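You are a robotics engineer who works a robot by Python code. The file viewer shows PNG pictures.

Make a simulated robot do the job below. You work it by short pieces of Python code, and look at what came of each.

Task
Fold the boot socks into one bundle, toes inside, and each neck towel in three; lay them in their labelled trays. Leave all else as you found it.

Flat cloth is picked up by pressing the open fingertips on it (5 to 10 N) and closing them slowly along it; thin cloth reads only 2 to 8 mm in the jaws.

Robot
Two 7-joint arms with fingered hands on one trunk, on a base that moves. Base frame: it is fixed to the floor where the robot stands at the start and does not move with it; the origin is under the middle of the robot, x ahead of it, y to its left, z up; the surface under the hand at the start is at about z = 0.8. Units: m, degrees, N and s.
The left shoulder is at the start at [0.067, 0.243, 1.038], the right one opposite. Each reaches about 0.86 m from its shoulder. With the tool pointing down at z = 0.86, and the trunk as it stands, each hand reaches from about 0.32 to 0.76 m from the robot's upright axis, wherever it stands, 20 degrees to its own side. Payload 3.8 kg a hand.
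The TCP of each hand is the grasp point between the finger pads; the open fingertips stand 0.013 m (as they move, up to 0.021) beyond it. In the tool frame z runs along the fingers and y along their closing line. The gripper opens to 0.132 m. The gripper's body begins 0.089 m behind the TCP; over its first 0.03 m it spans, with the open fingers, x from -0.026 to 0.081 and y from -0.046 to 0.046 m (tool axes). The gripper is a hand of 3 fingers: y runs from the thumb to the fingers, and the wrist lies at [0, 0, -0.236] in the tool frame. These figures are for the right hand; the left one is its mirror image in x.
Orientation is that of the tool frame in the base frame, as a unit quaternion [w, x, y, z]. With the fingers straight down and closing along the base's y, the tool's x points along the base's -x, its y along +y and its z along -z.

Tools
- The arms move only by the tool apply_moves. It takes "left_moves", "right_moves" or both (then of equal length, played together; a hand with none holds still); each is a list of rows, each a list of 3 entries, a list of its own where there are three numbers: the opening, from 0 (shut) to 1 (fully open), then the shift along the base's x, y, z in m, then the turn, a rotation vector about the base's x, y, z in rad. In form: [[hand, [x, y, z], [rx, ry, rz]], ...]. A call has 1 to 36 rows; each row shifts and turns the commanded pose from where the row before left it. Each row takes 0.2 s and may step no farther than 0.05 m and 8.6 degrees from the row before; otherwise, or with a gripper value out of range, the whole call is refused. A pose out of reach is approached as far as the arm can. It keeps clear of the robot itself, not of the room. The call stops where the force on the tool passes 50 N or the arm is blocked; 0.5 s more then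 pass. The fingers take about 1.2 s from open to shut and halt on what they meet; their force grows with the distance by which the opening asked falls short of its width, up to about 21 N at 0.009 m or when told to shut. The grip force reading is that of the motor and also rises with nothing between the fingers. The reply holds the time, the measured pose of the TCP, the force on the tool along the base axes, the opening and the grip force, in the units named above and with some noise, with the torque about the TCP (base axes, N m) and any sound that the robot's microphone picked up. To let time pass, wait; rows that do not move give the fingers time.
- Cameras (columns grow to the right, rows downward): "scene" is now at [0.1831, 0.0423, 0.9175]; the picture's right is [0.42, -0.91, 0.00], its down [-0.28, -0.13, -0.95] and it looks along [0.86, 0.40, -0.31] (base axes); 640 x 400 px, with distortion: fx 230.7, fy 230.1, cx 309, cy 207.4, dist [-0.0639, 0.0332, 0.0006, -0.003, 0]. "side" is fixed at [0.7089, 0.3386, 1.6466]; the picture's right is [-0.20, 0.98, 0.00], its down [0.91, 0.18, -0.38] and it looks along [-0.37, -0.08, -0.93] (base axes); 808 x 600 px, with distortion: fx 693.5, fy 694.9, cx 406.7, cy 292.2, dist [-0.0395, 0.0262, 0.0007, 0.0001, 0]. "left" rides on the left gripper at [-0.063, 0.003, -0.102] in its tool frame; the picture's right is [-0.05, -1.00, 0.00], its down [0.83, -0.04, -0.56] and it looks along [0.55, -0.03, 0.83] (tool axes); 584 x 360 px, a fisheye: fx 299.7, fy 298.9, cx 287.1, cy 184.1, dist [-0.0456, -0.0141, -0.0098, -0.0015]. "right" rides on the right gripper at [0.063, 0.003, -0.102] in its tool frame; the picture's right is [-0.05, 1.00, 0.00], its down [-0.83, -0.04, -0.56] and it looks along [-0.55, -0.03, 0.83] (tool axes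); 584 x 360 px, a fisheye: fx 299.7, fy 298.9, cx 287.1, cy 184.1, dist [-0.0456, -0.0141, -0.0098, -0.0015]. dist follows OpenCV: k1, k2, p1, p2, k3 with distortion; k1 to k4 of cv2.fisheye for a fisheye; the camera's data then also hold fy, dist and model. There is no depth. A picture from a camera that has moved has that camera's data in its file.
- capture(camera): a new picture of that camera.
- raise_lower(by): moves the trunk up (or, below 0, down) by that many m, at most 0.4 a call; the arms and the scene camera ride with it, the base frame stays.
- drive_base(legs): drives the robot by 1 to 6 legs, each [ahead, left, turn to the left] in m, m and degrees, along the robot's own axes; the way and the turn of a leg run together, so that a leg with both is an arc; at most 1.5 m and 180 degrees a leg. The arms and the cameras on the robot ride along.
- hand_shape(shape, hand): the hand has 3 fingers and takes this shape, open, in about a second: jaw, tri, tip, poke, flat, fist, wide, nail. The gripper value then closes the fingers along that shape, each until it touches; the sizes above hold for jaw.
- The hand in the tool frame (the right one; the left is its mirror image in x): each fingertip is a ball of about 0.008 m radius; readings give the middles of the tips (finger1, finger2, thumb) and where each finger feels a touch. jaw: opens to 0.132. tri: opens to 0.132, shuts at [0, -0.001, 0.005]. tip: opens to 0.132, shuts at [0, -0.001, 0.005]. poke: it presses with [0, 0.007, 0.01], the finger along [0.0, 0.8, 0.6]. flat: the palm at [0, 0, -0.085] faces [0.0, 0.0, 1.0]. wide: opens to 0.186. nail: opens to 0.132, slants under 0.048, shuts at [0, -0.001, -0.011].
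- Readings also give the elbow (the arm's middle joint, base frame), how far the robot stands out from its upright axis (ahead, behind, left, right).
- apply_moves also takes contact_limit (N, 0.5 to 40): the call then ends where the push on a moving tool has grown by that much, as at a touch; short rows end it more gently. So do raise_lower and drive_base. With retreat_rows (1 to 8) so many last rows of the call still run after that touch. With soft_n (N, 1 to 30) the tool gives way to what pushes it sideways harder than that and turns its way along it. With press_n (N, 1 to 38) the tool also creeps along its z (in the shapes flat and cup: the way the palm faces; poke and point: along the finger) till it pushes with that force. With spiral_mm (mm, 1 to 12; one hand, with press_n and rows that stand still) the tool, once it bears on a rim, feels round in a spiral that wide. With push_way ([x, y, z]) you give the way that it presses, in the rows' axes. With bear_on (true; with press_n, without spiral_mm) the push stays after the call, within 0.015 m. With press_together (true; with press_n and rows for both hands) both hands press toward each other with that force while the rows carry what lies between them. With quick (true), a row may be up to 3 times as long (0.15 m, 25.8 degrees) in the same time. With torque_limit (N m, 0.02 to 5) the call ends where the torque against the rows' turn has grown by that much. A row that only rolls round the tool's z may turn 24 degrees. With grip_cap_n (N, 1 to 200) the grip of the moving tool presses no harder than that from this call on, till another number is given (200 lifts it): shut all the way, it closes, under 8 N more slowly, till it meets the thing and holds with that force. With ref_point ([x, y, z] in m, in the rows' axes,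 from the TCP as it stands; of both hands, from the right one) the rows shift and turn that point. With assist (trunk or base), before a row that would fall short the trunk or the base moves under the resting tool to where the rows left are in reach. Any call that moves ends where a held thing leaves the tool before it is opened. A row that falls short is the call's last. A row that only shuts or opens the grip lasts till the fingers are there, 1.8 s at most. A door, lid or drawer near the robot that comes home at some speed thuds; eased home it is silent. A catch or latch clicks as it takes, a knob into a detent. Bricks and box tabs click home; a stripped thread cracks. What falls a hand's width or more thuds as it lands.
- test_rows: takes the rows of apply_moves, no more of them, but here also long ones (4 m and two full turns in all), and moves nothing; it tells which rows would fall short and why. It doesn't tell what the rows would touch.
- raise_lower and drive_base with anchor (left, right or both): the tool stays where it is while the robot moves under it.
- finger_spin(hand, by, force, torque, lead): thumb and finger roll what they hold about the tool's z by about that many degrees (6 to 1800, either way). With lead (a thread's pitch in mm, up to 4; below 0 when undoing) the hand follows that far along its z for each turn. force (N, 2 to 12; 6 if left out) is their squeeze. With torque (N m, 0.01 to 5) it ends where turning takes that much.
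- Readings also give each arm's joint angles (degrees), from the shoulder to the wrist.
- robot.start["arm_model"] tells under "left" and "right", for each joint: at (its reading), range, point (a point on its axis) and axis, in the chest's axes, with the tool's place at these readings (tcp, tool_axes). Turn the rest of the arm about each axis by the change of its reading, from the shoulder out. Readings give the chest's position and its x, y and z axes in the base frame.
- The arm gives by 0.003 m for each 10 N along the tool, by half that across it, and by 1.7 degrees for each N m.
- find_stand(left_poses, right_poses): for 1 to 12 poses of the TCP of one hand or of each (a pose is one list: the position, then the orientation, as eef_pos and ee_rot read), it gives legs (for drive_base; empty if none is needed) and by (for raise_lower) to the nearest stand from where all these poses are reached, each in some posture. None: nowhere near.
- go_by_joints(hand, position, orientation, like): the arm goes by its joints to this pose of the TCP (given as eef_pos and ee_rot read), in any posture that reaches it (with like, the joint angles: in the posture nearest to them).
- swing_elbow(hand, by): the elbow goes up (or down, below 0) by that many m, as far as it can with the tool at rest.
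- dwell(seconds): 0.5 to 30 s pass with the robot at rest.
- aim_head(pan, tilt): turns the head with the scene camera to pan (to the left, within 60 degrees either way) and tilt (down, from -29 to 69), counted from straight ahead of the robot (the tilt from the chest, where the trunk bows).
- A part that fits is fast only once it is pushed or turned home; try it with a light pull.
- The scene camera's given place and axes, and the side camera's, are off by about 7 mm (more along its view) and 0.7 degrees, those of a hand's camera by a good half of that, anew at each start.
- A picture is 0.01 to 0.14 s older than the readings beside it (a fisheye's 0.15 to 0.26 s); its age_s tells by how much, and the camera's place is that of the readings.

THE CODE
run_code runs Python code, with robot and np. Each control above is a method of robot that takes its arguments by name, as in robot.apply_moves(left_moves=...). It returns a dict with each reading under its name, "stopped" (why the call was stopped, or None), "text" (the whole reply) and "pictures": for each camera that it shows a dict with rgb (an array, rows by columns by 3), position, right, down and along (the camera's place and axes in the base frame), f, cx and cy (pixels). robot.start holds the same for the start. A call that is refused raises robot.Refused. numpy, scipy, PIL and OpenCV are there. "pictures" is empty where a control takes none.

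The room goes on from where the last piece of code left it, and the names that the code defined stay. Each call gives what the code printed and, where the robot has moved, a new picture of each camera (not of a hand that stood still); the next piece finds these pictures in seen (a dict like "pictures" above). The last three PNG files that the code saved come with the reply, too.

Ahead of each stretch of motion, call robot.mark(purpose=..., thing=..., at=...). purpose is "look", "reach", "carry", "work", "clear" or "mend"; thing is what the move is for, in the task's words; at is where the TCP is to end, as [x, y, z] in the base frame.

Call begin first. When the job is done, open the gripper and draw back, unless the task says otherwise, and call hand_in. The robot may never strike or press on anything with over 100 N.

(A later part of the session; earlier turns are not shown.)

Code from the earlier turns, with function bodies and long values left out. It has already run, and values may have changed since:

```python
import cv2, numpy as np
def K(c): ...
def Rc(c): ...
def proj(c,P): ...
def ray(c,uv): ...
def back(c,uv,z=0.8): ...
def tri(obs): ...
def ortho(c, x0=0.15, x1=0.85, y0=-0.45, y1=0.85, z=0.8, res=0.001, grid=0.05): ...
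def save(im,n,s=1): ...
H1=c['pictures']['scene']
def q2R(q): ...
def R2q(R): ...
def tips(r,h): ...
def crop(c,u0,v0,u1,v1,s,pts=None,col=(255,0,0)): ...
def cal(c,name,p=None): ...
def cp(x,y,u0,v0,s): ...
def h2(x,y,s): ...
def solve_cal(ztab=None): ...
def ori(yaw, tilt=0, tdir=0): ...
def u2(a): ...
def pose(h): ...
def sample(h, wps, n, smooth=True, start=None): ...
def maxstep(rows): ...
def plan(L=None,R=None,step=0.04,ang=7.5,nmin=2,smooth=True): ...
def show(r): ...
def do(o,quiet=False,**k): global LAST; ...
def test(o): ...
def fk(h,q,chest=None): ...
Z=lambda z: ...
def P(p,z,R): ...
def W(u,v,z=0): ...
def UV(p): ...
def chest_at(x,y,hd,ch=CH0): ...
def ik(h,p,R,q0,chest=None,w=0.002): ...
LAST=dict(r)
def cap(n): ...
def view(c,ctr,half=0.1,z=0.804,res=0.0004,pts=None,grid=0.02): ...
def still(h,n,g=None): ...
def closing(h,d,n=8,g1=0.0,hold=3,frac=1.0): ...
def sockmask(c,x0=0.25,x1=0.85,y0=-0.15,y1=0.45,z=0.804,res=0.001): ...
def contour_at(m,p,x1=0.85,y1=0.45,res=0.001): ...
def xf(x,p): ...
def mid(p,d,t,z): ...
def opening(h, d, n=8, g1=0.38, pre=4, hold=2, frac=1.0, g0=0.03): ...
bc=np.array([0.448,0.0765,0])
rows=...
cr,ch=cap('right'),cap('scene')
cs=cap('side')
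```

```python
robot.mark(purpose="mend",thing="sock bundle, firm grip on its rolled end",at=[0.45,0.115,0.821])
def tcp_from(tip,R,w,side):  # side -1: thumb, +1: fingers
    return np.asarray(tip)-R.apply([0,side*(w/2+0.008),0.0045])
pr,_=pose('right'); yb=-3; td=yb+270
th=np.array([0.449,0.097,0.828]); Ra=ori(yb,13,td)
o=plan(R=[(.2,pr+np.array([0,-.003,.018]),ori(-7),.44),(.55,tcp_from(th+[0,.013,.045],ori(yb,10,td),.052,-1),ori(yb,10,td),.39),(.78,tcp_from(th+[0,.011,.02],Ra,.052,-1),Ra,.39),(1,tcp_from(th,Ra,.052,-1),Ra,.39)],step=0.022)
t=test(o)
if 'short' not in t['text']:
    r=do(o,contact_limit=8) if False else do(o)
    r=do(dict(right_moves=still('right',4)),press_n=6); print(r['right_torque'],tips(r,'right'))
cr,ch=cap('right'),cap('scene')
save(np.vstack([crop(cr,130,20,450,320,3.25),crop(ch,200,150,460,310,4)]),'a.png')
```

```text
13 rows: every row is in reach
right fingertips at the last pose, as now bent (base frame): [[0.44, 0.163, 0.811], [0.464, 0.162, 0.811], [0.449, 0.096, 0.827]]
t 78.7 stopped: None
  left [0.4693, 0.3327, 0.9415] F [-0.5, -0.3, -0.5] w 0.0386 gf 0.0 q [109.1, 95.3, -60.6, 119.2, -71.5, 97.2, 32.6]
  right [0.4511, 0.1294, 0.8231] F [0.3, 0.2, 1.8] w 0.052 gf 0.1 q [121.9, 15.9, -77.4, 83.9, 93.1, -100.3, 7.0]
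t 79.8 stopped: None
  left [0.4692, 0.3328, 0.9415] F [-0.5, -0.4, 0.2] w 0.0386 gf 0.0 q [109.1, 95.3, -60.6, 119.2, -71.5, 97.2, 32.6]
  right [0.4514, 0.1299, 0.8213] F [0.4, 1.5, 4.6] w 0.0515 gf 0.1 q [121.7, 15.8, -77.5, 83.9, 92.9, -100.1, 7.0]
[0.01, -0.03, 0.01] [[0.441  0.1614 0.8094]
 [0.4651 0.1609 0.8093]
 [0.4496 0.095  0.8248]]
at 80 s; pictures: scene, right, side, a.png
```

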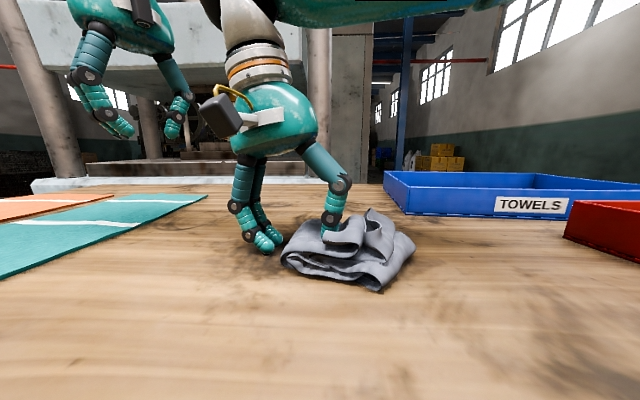

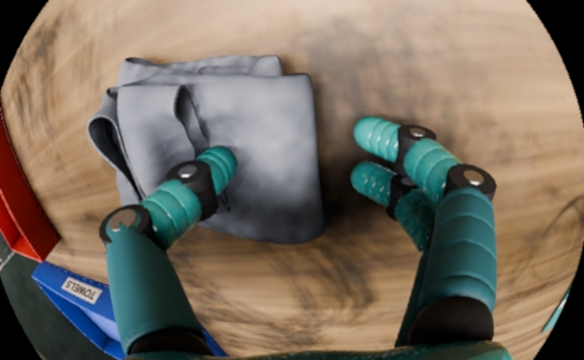

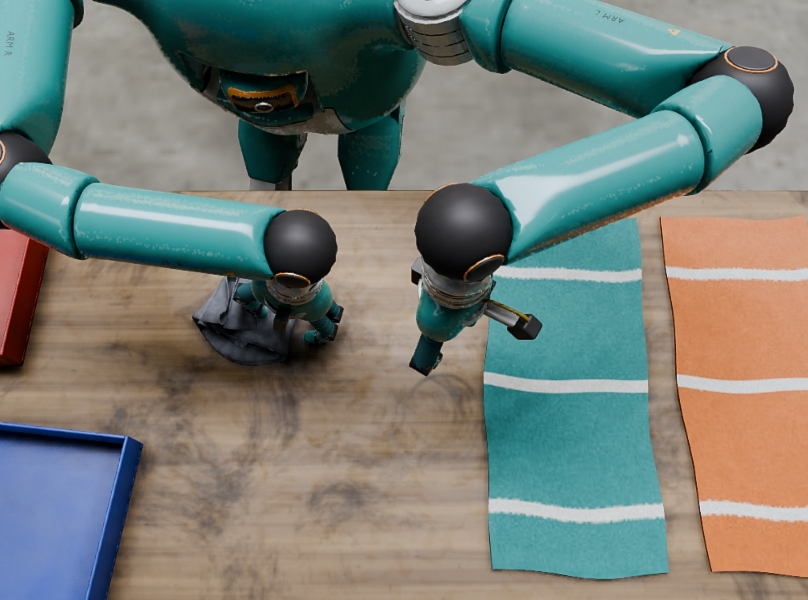

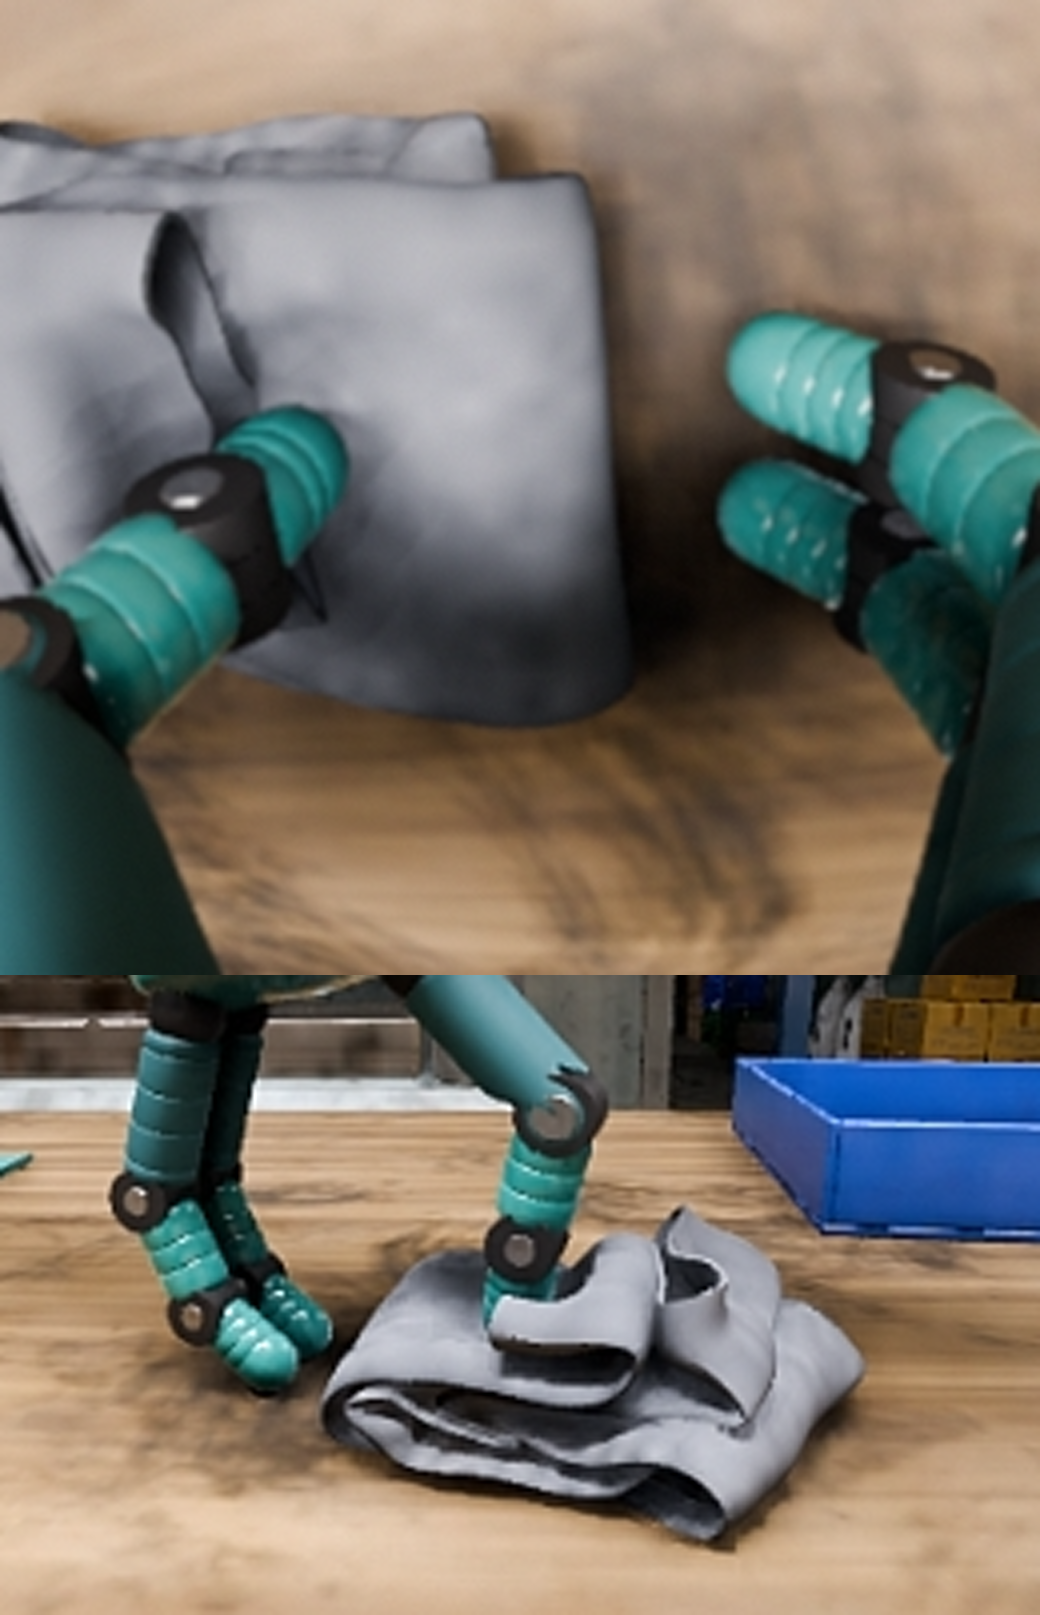

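```python
th=tips(LAST,'right')[2]; rows=[]
p0=tcp_from(th,ori(yb,13,td),.0515,-1); Rp=ori(yb,13,td)
for w in np.linspace(.0515,.014,8)[1:]:
    tl=min(25,np.degrees(np.arcsin(0.0155/(w+0.016)))); Rn=ori(yb,tl,td); p1=tcp_from(th,Rn,w,-1)
    rows.append([float(w/0.132),(p1-p0).tolist(),(Rn*Rp.inv()).as_rotvec().tolist()]); p0,Rp=p1,Rn
rows+=[[0.05,[0,0,0],[0,0,0]]]+still('right',4,0.0)
r=do(dict(right_moves=rows),press_n=5); print(tips(r,'right'))
cr,ch=cap('right'),cap('scene')
save(np.vstack([crop(cr,130,20,450,320,3.25),crop(ch,200,150,460,310,4)]),'a.png')
```

```text
t 85.5 stopped: None
  left [0.4693, 0.3318, 0.9418] F [-0.3, 0.2, 0.6] w 0.0386 gf 0.1 q [109.1, 95.3, -60.6, 119.2, -71.5, 97.2, 32.6]
  right [0.4508, 0.1106, 0.8193] F [0.3, 1.0, 5.0] w 0.0086 gf 20.8 q [123.5, 10.5, -81.5, 76.3, 95.0, -108.7, 5.1]
[[0.439  0.1183 0.8117]
 [0.4639 0.1179 0.8115]
 [0.45   0.1015 0.8212]]
at 86 s; pictures: scene, right, side, a.png
```

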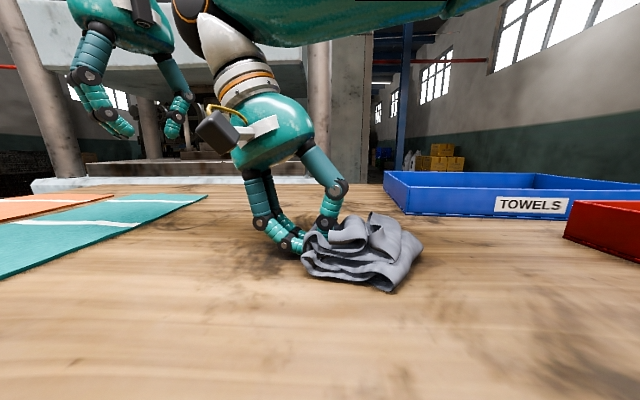

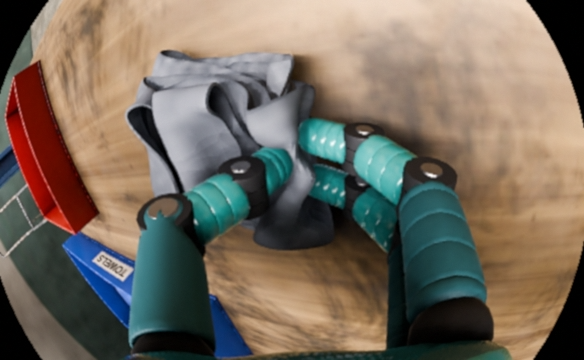

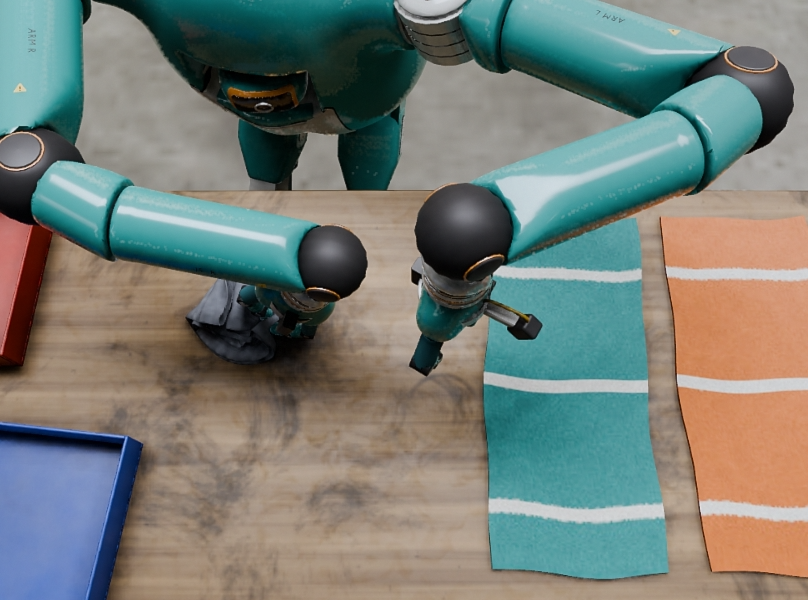

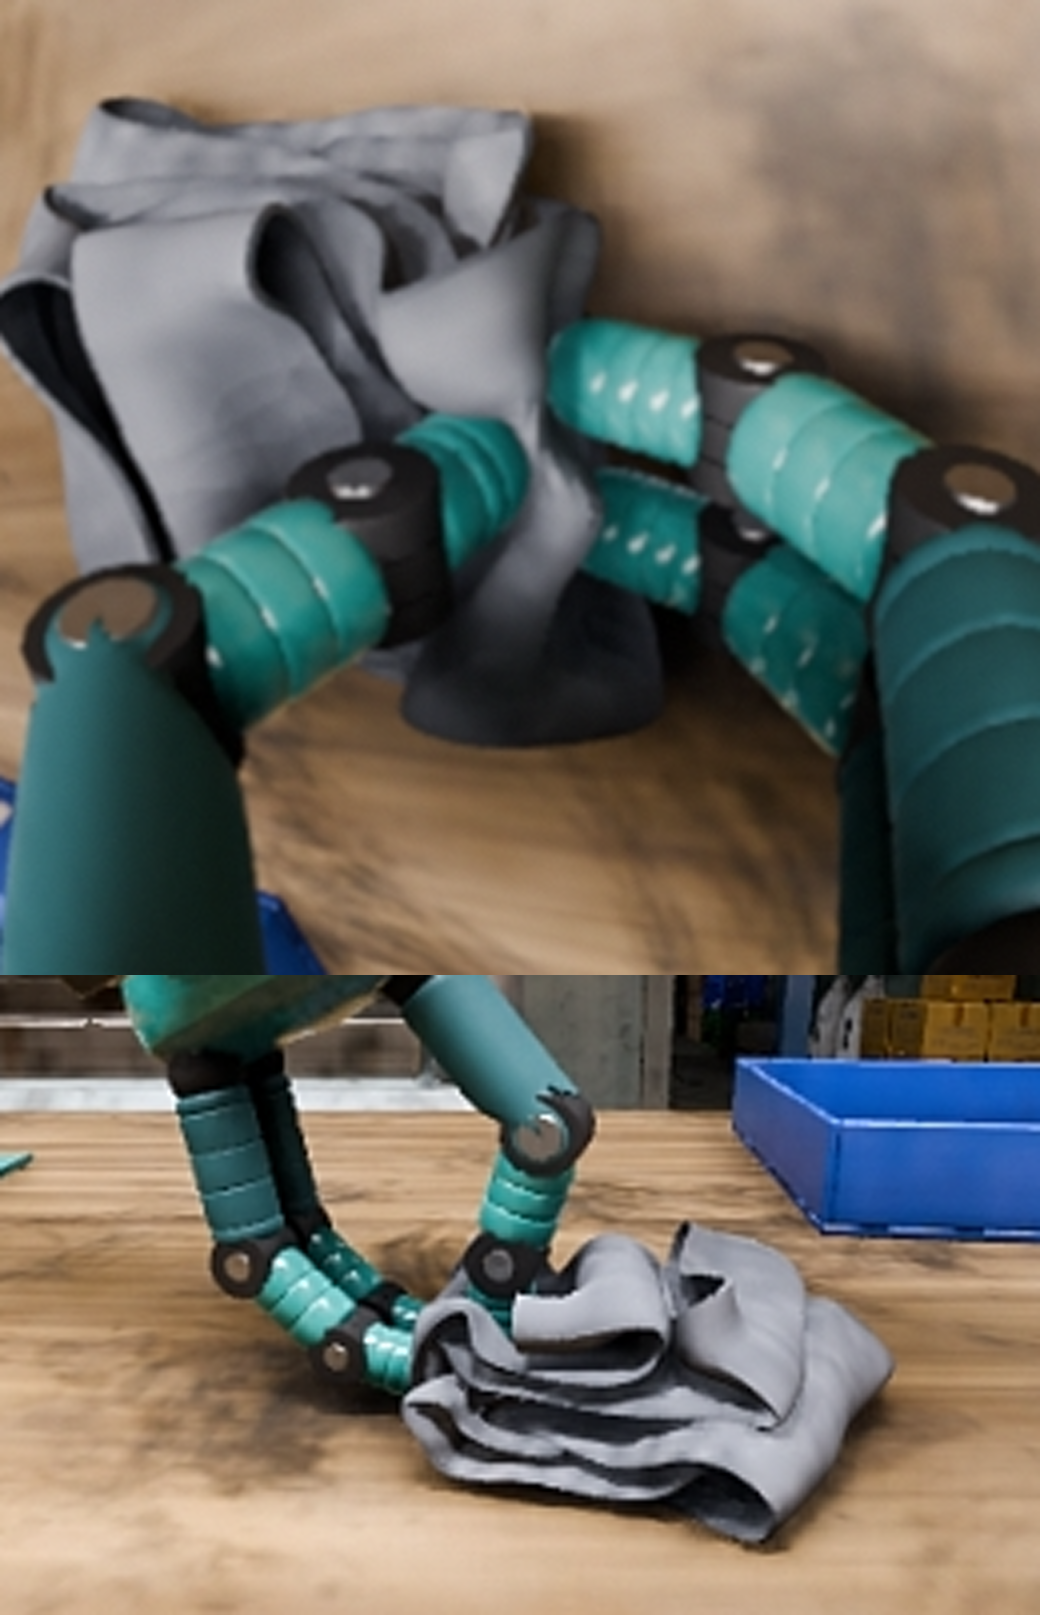

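```python
pr,_=pose('right'); th=tips(LAST,'right')[2]
robot.mark(purpose="mend",thing="sock bundle, cuffs stroked forward",at=[0.44,0.02,0.88])
Ra=ori(yb,20,td); Rb=ori(yb-4,8,td); Rc_=ori(yb-7)
o=plan(R=[(.2,tcp_from(th+[0,-.005,.004],Ra,.042,-1),Ra,.32),(.4,tcp_from(th+[-.001,-.016,.02],Rb,.042,-1),Rb,.32),(.6,tcp_from(th+[-.007,-.055,.021],Rc_,.036,-1),Rc_,.27),(.85,tcp_from(th+[-.016,-.125,.02],Rc_,.036,-1),Rc_,.27),(1,tcp_from(th+[-.016,-.135,.06],Rc_,.036,-1),Rc_,.27)],step=0.02,nmin=16)
t=test(o)
if 'short' not in t['text']: r=do(o)
cr,ch=cap('right'),cap('scene')
save(np.vstack([crop(cr,230,0,550,260,3.25),crop(ch,220,170,480,310,4)]),'a.png')
```

```text
19 rows: every row is in reach
right fingertips at the last pose, as now bent (base frame): [[0.427, 0.002, 0.88], [0.451, -0.001, 0.88], [0.436, -0.018, 0.882]]
t 89.7 stopped: None
  left [0.4695, 0.3318, 0.9417] F [0.1, 0.5, -0.1] w 0.0386 gf 0.0 q [109.1, 95.3, -60.7, 119.2, -71.5, 97.2, 32.6]
  right [0.4382, -0.0094, 0.8855] F [-0.9, -1.0, 0.7] w 0.0359 gf 0.0 q [121.0, 51.2, -72.1, 118.9, 100.5, -90.6, 14.7]
at 90 s; pictures: scene, right, side, a.png
```

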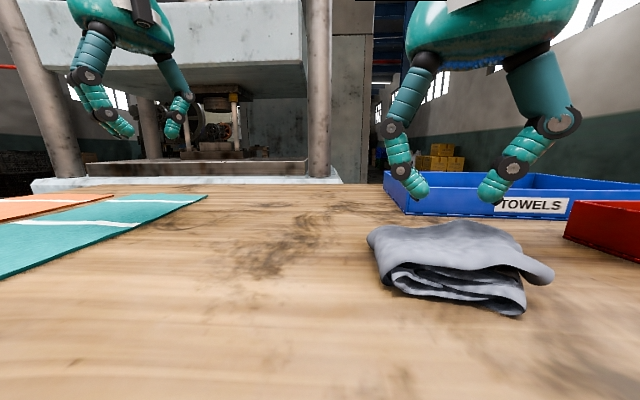

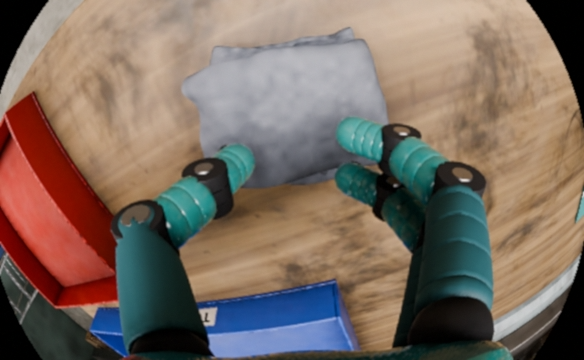

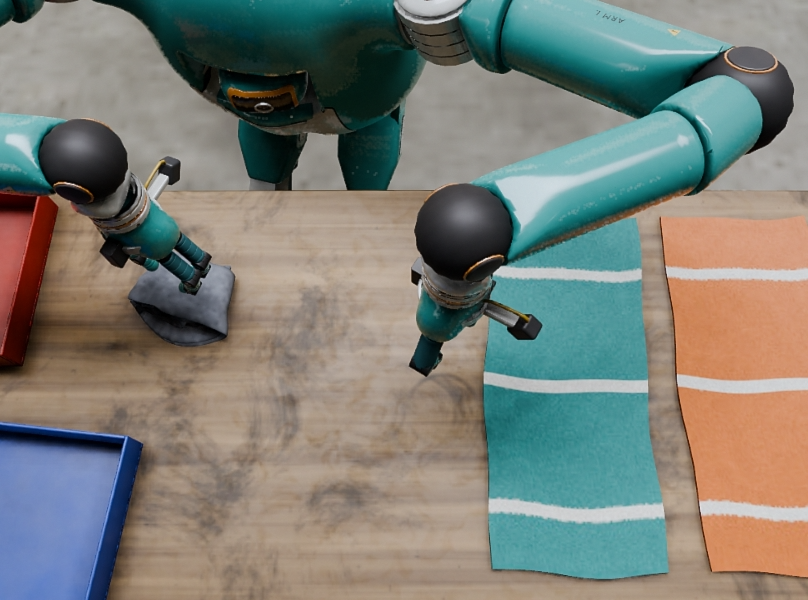

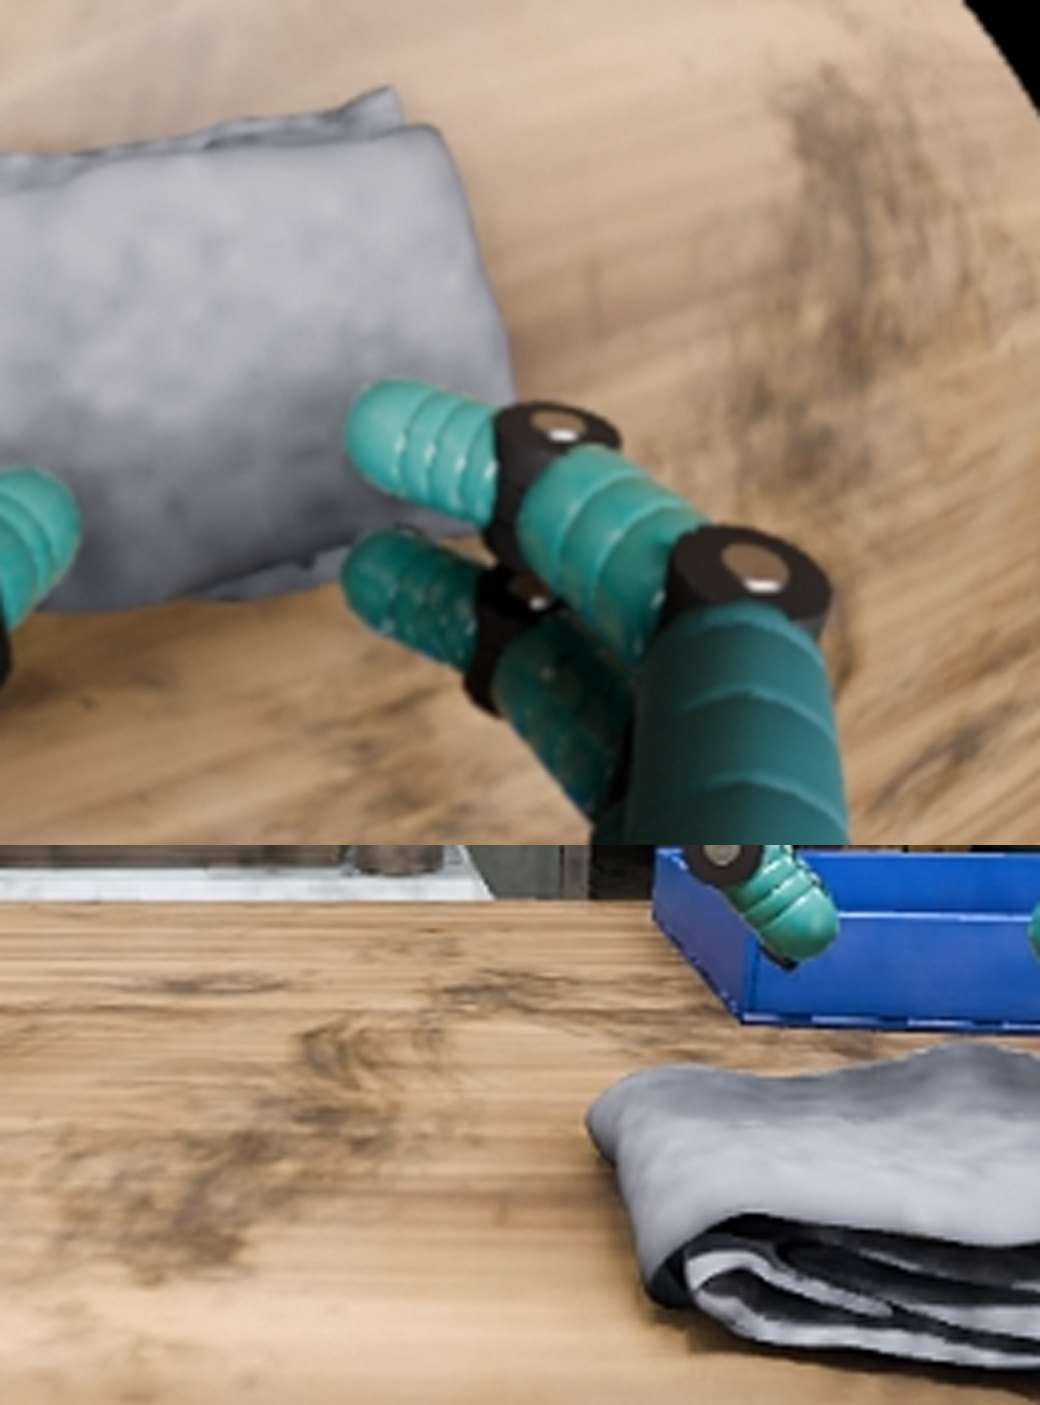

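```python
cs=cap('side'); bc=np.array([0.44,-0.01,0])
save(np.hstack([view(cr,bc,0.09,.82,0.0003),view(cs,bc,0.09,.812,0.0003)]),'a.png')
save(np.vstack([crop(ch,350,200,570,330,5),crop(cs,100,240,265,360,5*220/165)[:,:1100]]),'b.png') if False else None
save(crop(ch,350,200,570,330,5),'b.png'); save(crop(cs,105,245,265,360,6),'c.png')
print(back(ch,[[405,294],[460,304],[520,316]],.803))
```

```text
[[ 0.3951  0.0253  0.803 ]
 [ 0.3914 -0.0127  0.803 ]
 [ 0.3875 -0.0479  0.803 ]]
at 90 s; pictures: a.png, b.png, c.png
```

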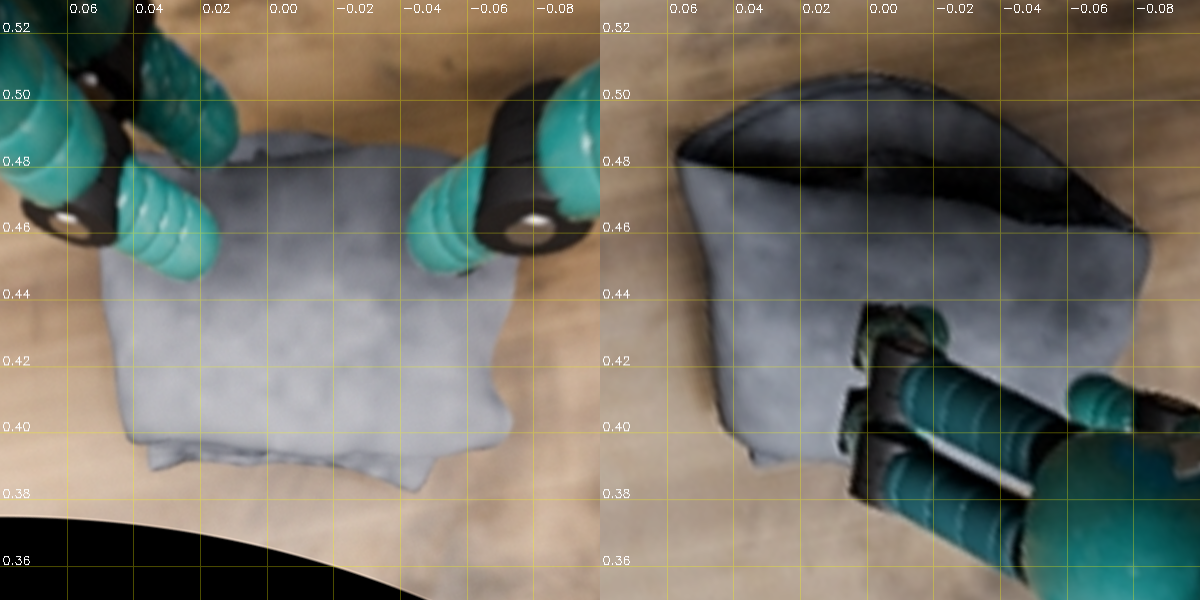

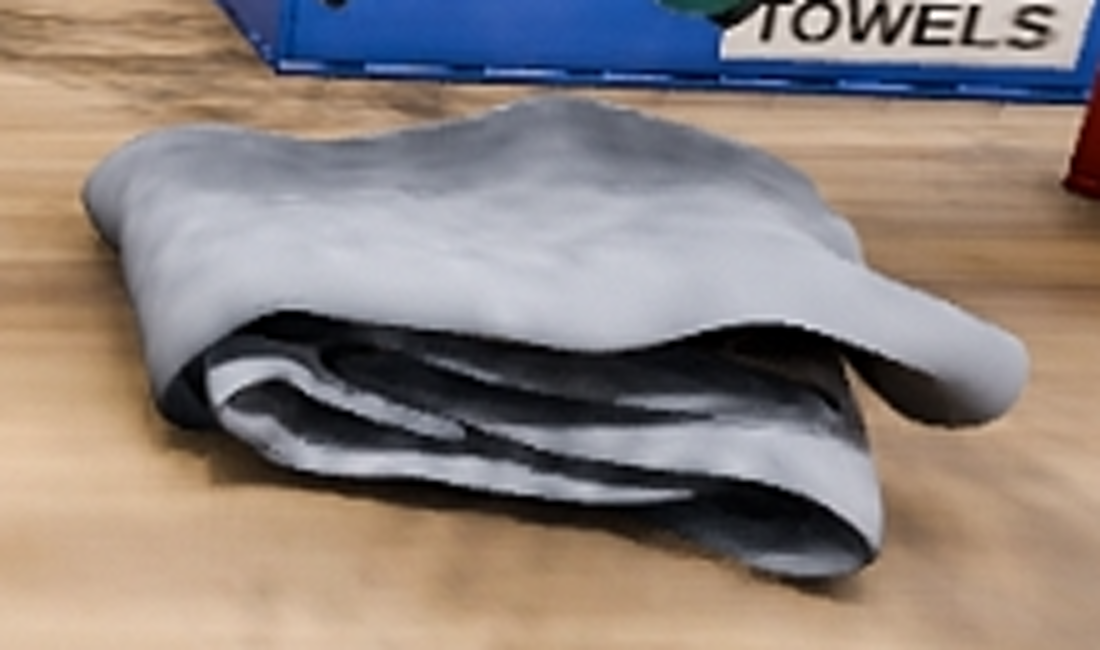

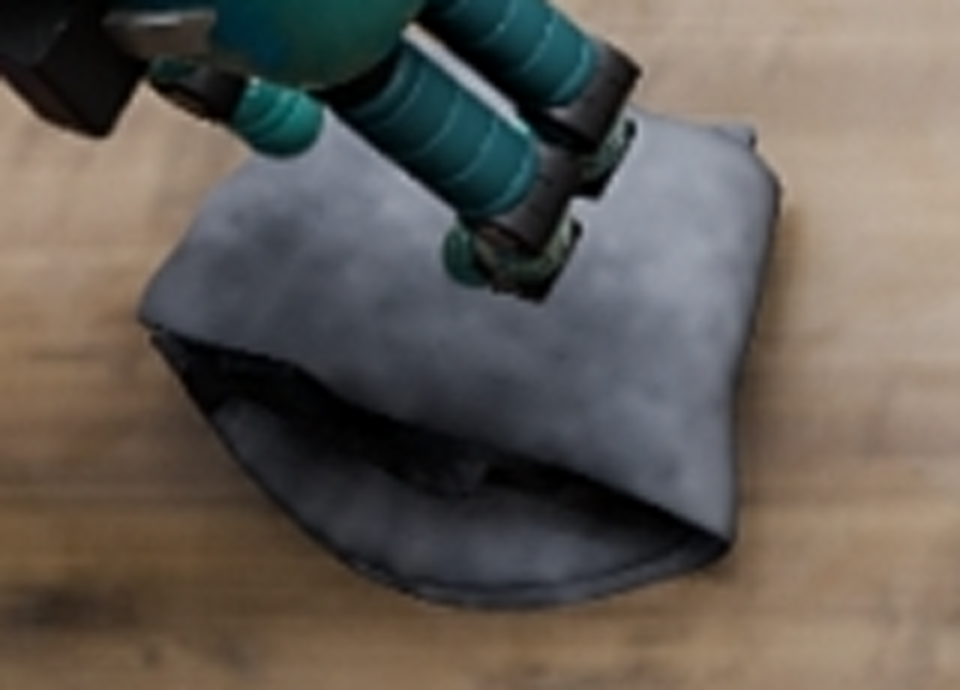

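```python
pr,_=pose('right'); bc=np.array([0.4435,-0.006,0])
robot.mark(purpose="reach",thing="sock bundle",at=[0.4435,-0.006,0.815])
o=plan(R=[(.4,bc+Z(.885),ori(38),.8),(.75,bc+Z(.865),ori(80),1.0),(.9,bc+Z(.83),ori(84),1.0),(1,bc+Z(.8185),ori(84),1.0)],step=0.03,ang=8.3)
t=test(o)
if 'short' not in t['text']:
    r=do(o)
    r=do(dict(right_moves=still('right',4)),press_n=4); print(tips(r,'right'))
cr,ch=cap('right'),cap('scene')
save(np.vstack([crop(cr,100,0,480,300,2.75)[:,:1040],crop(ch,340,170,600,340,4)]),'a.png')
```

```text
15 rows: every row is in reach
right fingertips at the last pose, as now bent (base frame): [[0.416, -0.015, 0.812], [0.418, 0.009, 0.812], [0.47, -0.008, 0.813]]
t 93.5 stopped: None
  left [0.4696, 0.3317, 0.9417] F [1.1, 0.1, -0.2] w 0.0386 gf 0.0 q [109.2, 95.3, -60.6, 119.2, -71.4, 97.3, 32.6]
  right [0.4431, -0.006, 0.8166] F [-0.3, -0.7, 0.8] w 0.1312 gf 0.1 q [111.1, 47.4, -72.7, 118.2, 89.9, -90.3, -78.6]
t 94.5 stopped: None
  left [0.4695, 0.3317, 0.9418] F [-0.5, -0.2, 0.5] w 0.0386 gf 0.0 q [109.2, 95.3, -60.6, 119.2, -71.5, 97.3, 32.6]
  right [0.4434, -0.0047, 0.8125] F [-0.2, 0.6, 2.8] w 0.1312 gf 0.1 q [110.6, 47.3, -73.0, 118.1, 89.4, -90.0, -78.7]
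[[ 0.3686 -0.0082  0.8087]
 [ 0.3706  0.015   0.8068]
 [ 0.5176 -0.0125  0.8081]]
at 94 s; pictures: scene, right, side, a.png
```

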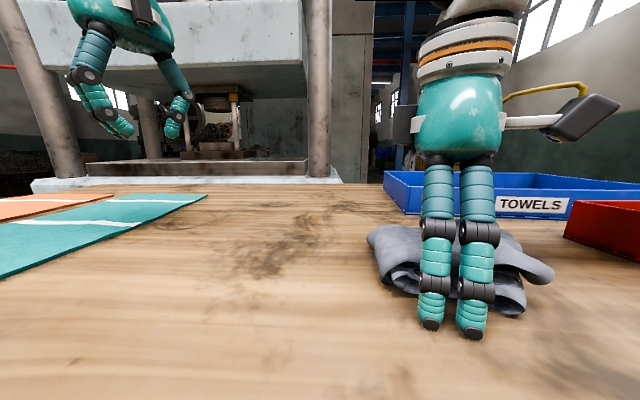

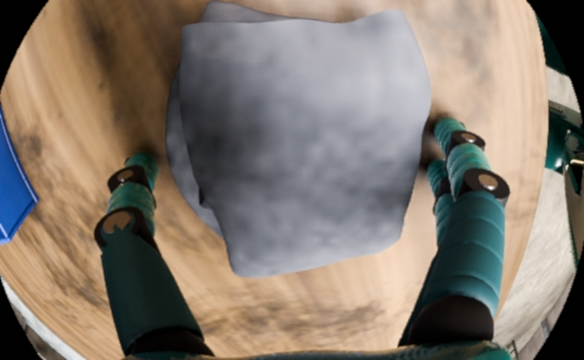

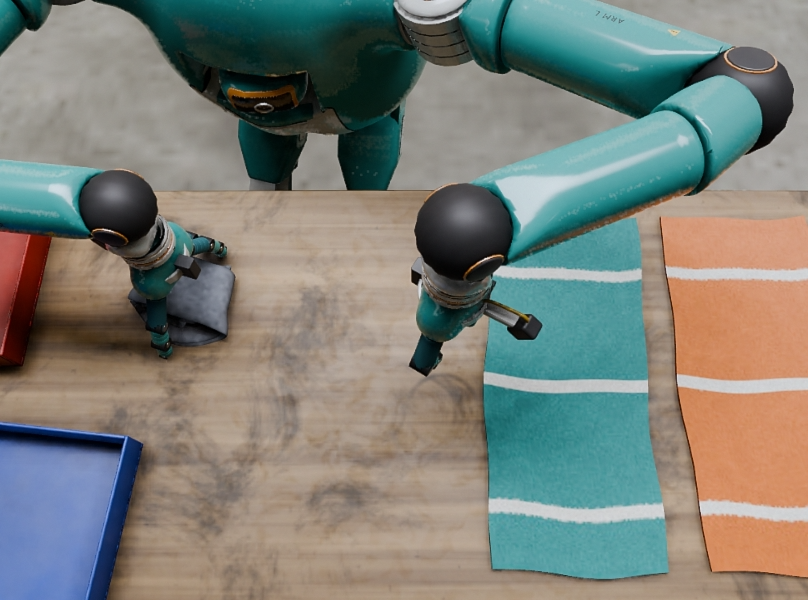

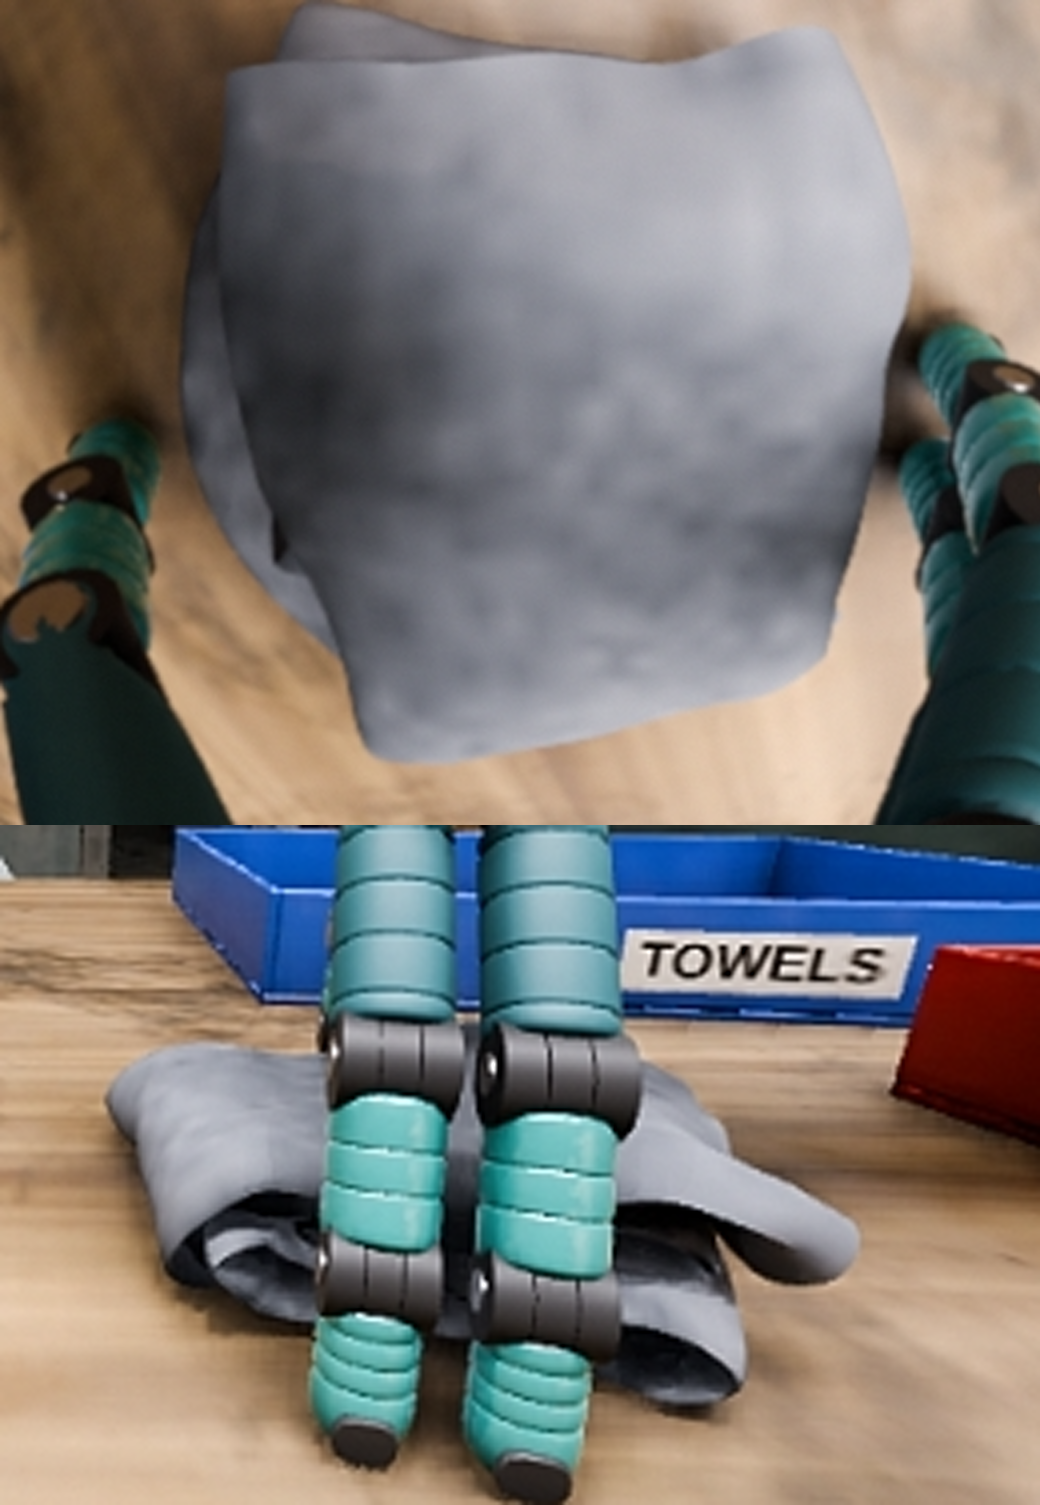

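```python
r=do(dict(right_moves=closing('right',np.zeros(3),n=14,g1=0.0,hold=3)),press_n=3,grip_cap_n=10); print(tips(r,'right'))
cr,ch,cs=cap('right'),cap('scene'),cap('side')
save(np.vstack([crop(cr,100,0,480,360,2.75)[:,:1040],crop(ch,340,170,600,340,4)]),'a.png')
```

```text
t 100.0 stopped: None
  left [0.4694, 0.3317, 0.9418] F [-0.9, -0.2, 0.0] w 0.0386 gf 0.2 q [109.1, 95.3, -60.6, 119.2, -71.4, 97.3, 32.6]
  right [0.4434, -0.0046, 0.8134] F [0.0, 0.7, 3.8] w 0.0206 gf 10.4 q [110.6, 47.3, -72.8, 118.1, 89.4, -90.1, -78.7]
[[ 0.4263 -0.0148  0.8096]
 [ 0.4279  0.0093  0.8097]
 [ 0.459  -0.0059  0.8107]]
at 100 s; pictures: scene, right, side, a.png
```

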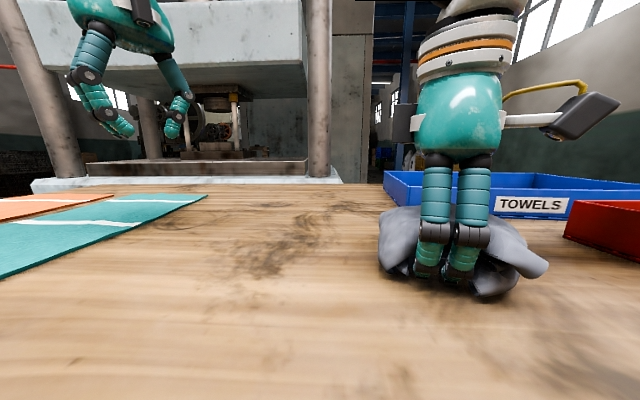

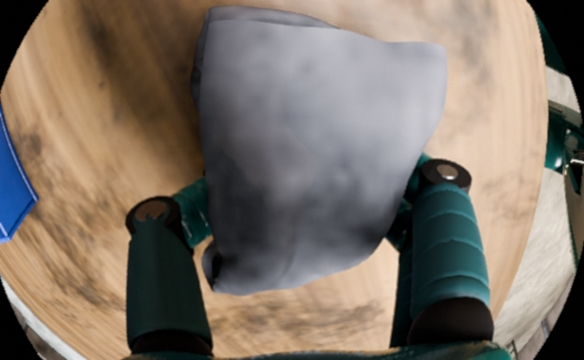

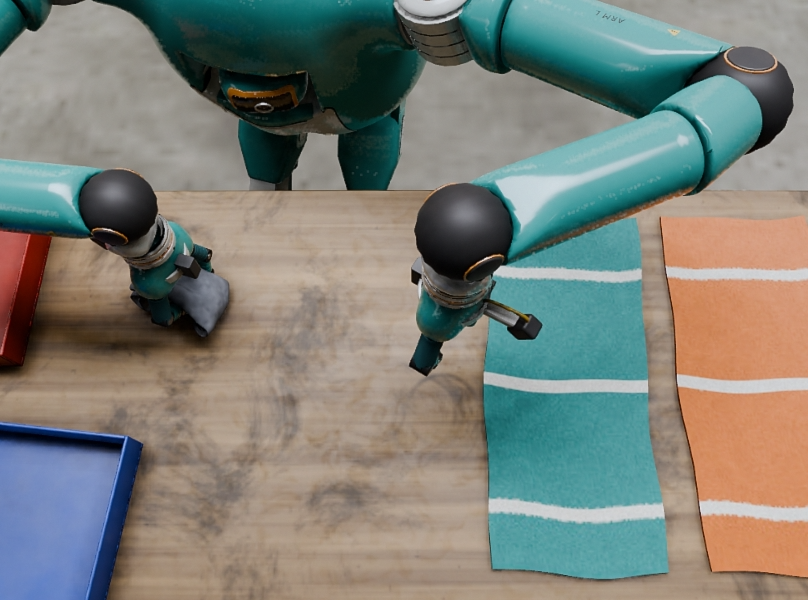

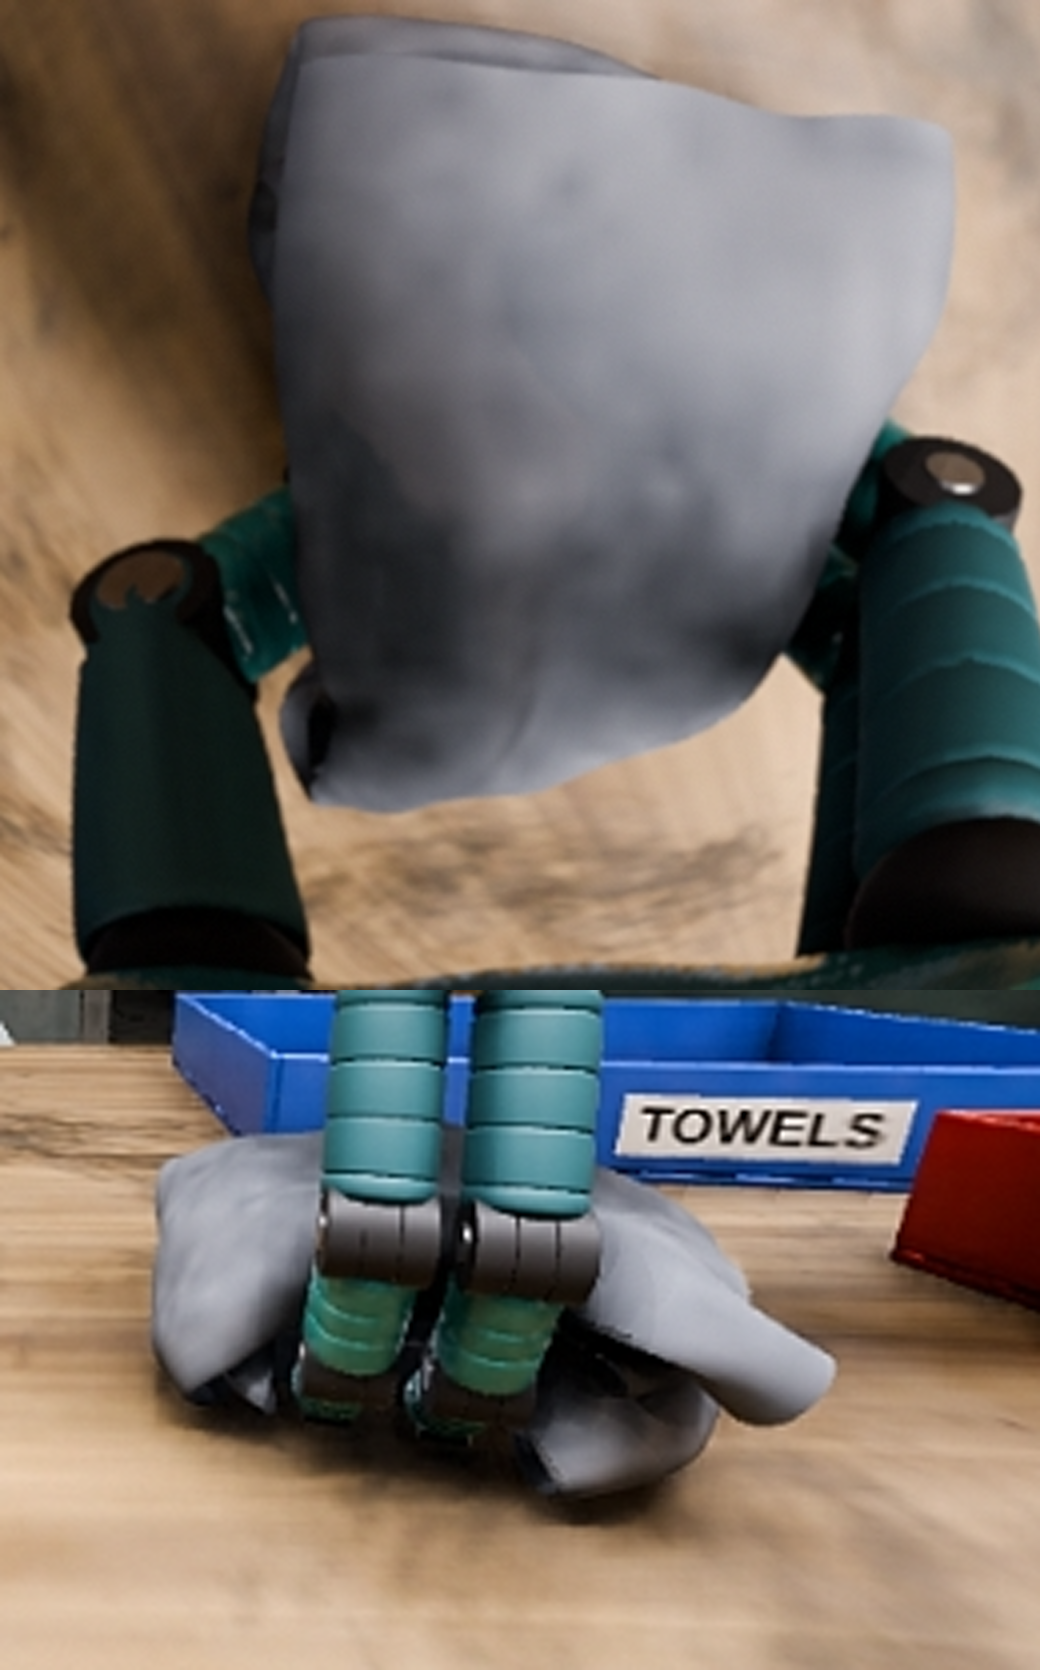

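```python
pr,_=pose('right')
robot.mark(purpose="carry",thing="sock bundle to the SOCKS tray",at=[0.4795,-0.323,0.82])
o=plan(R=[(.5,pr+np.array([0,-.005,.04]),ori(84),0),(1,pr+np.array([0.008,-.06,.088]),ori(87),0)],step=0.02)
r=do(o)
cr,ch,cs=cap('right'),cap('scene'),cap('side')
save(crop(ch,360,60,640,300,4),'a.png')
h1=cal(H1,'scene'); print(back(h1,np.array([[488,421],[712,471],[852,415],[661,394]])/2,.8495))
```

```text
t 102.5 stopped: None
  left [0.4695, 0.3317, 0.9417] F [0.1, -0.1, 1.0] w 0.0386 gf 0.2 q [109.1, 95.3, -60.6, 119.2, -71.4, 97.3, 32.6]
  right [0.4508, -0.0647, 0.8989] F [-0.9, -1.0, -0.4] w 0.0202 gf 10.1 q [114.3, 60.0, -63.4, 120.8, 101.6, -96.6, -88.9]
[[ 0.5616 -0.1865  0.8495]
 [ 0.3443 -0.2331  0.8495]
 [ 0.3892 -0.463   0.8495]
 [ 0.6091 -0.4207  0.8495]]
at 103 s; pictures: scene, right, side, a.png
```

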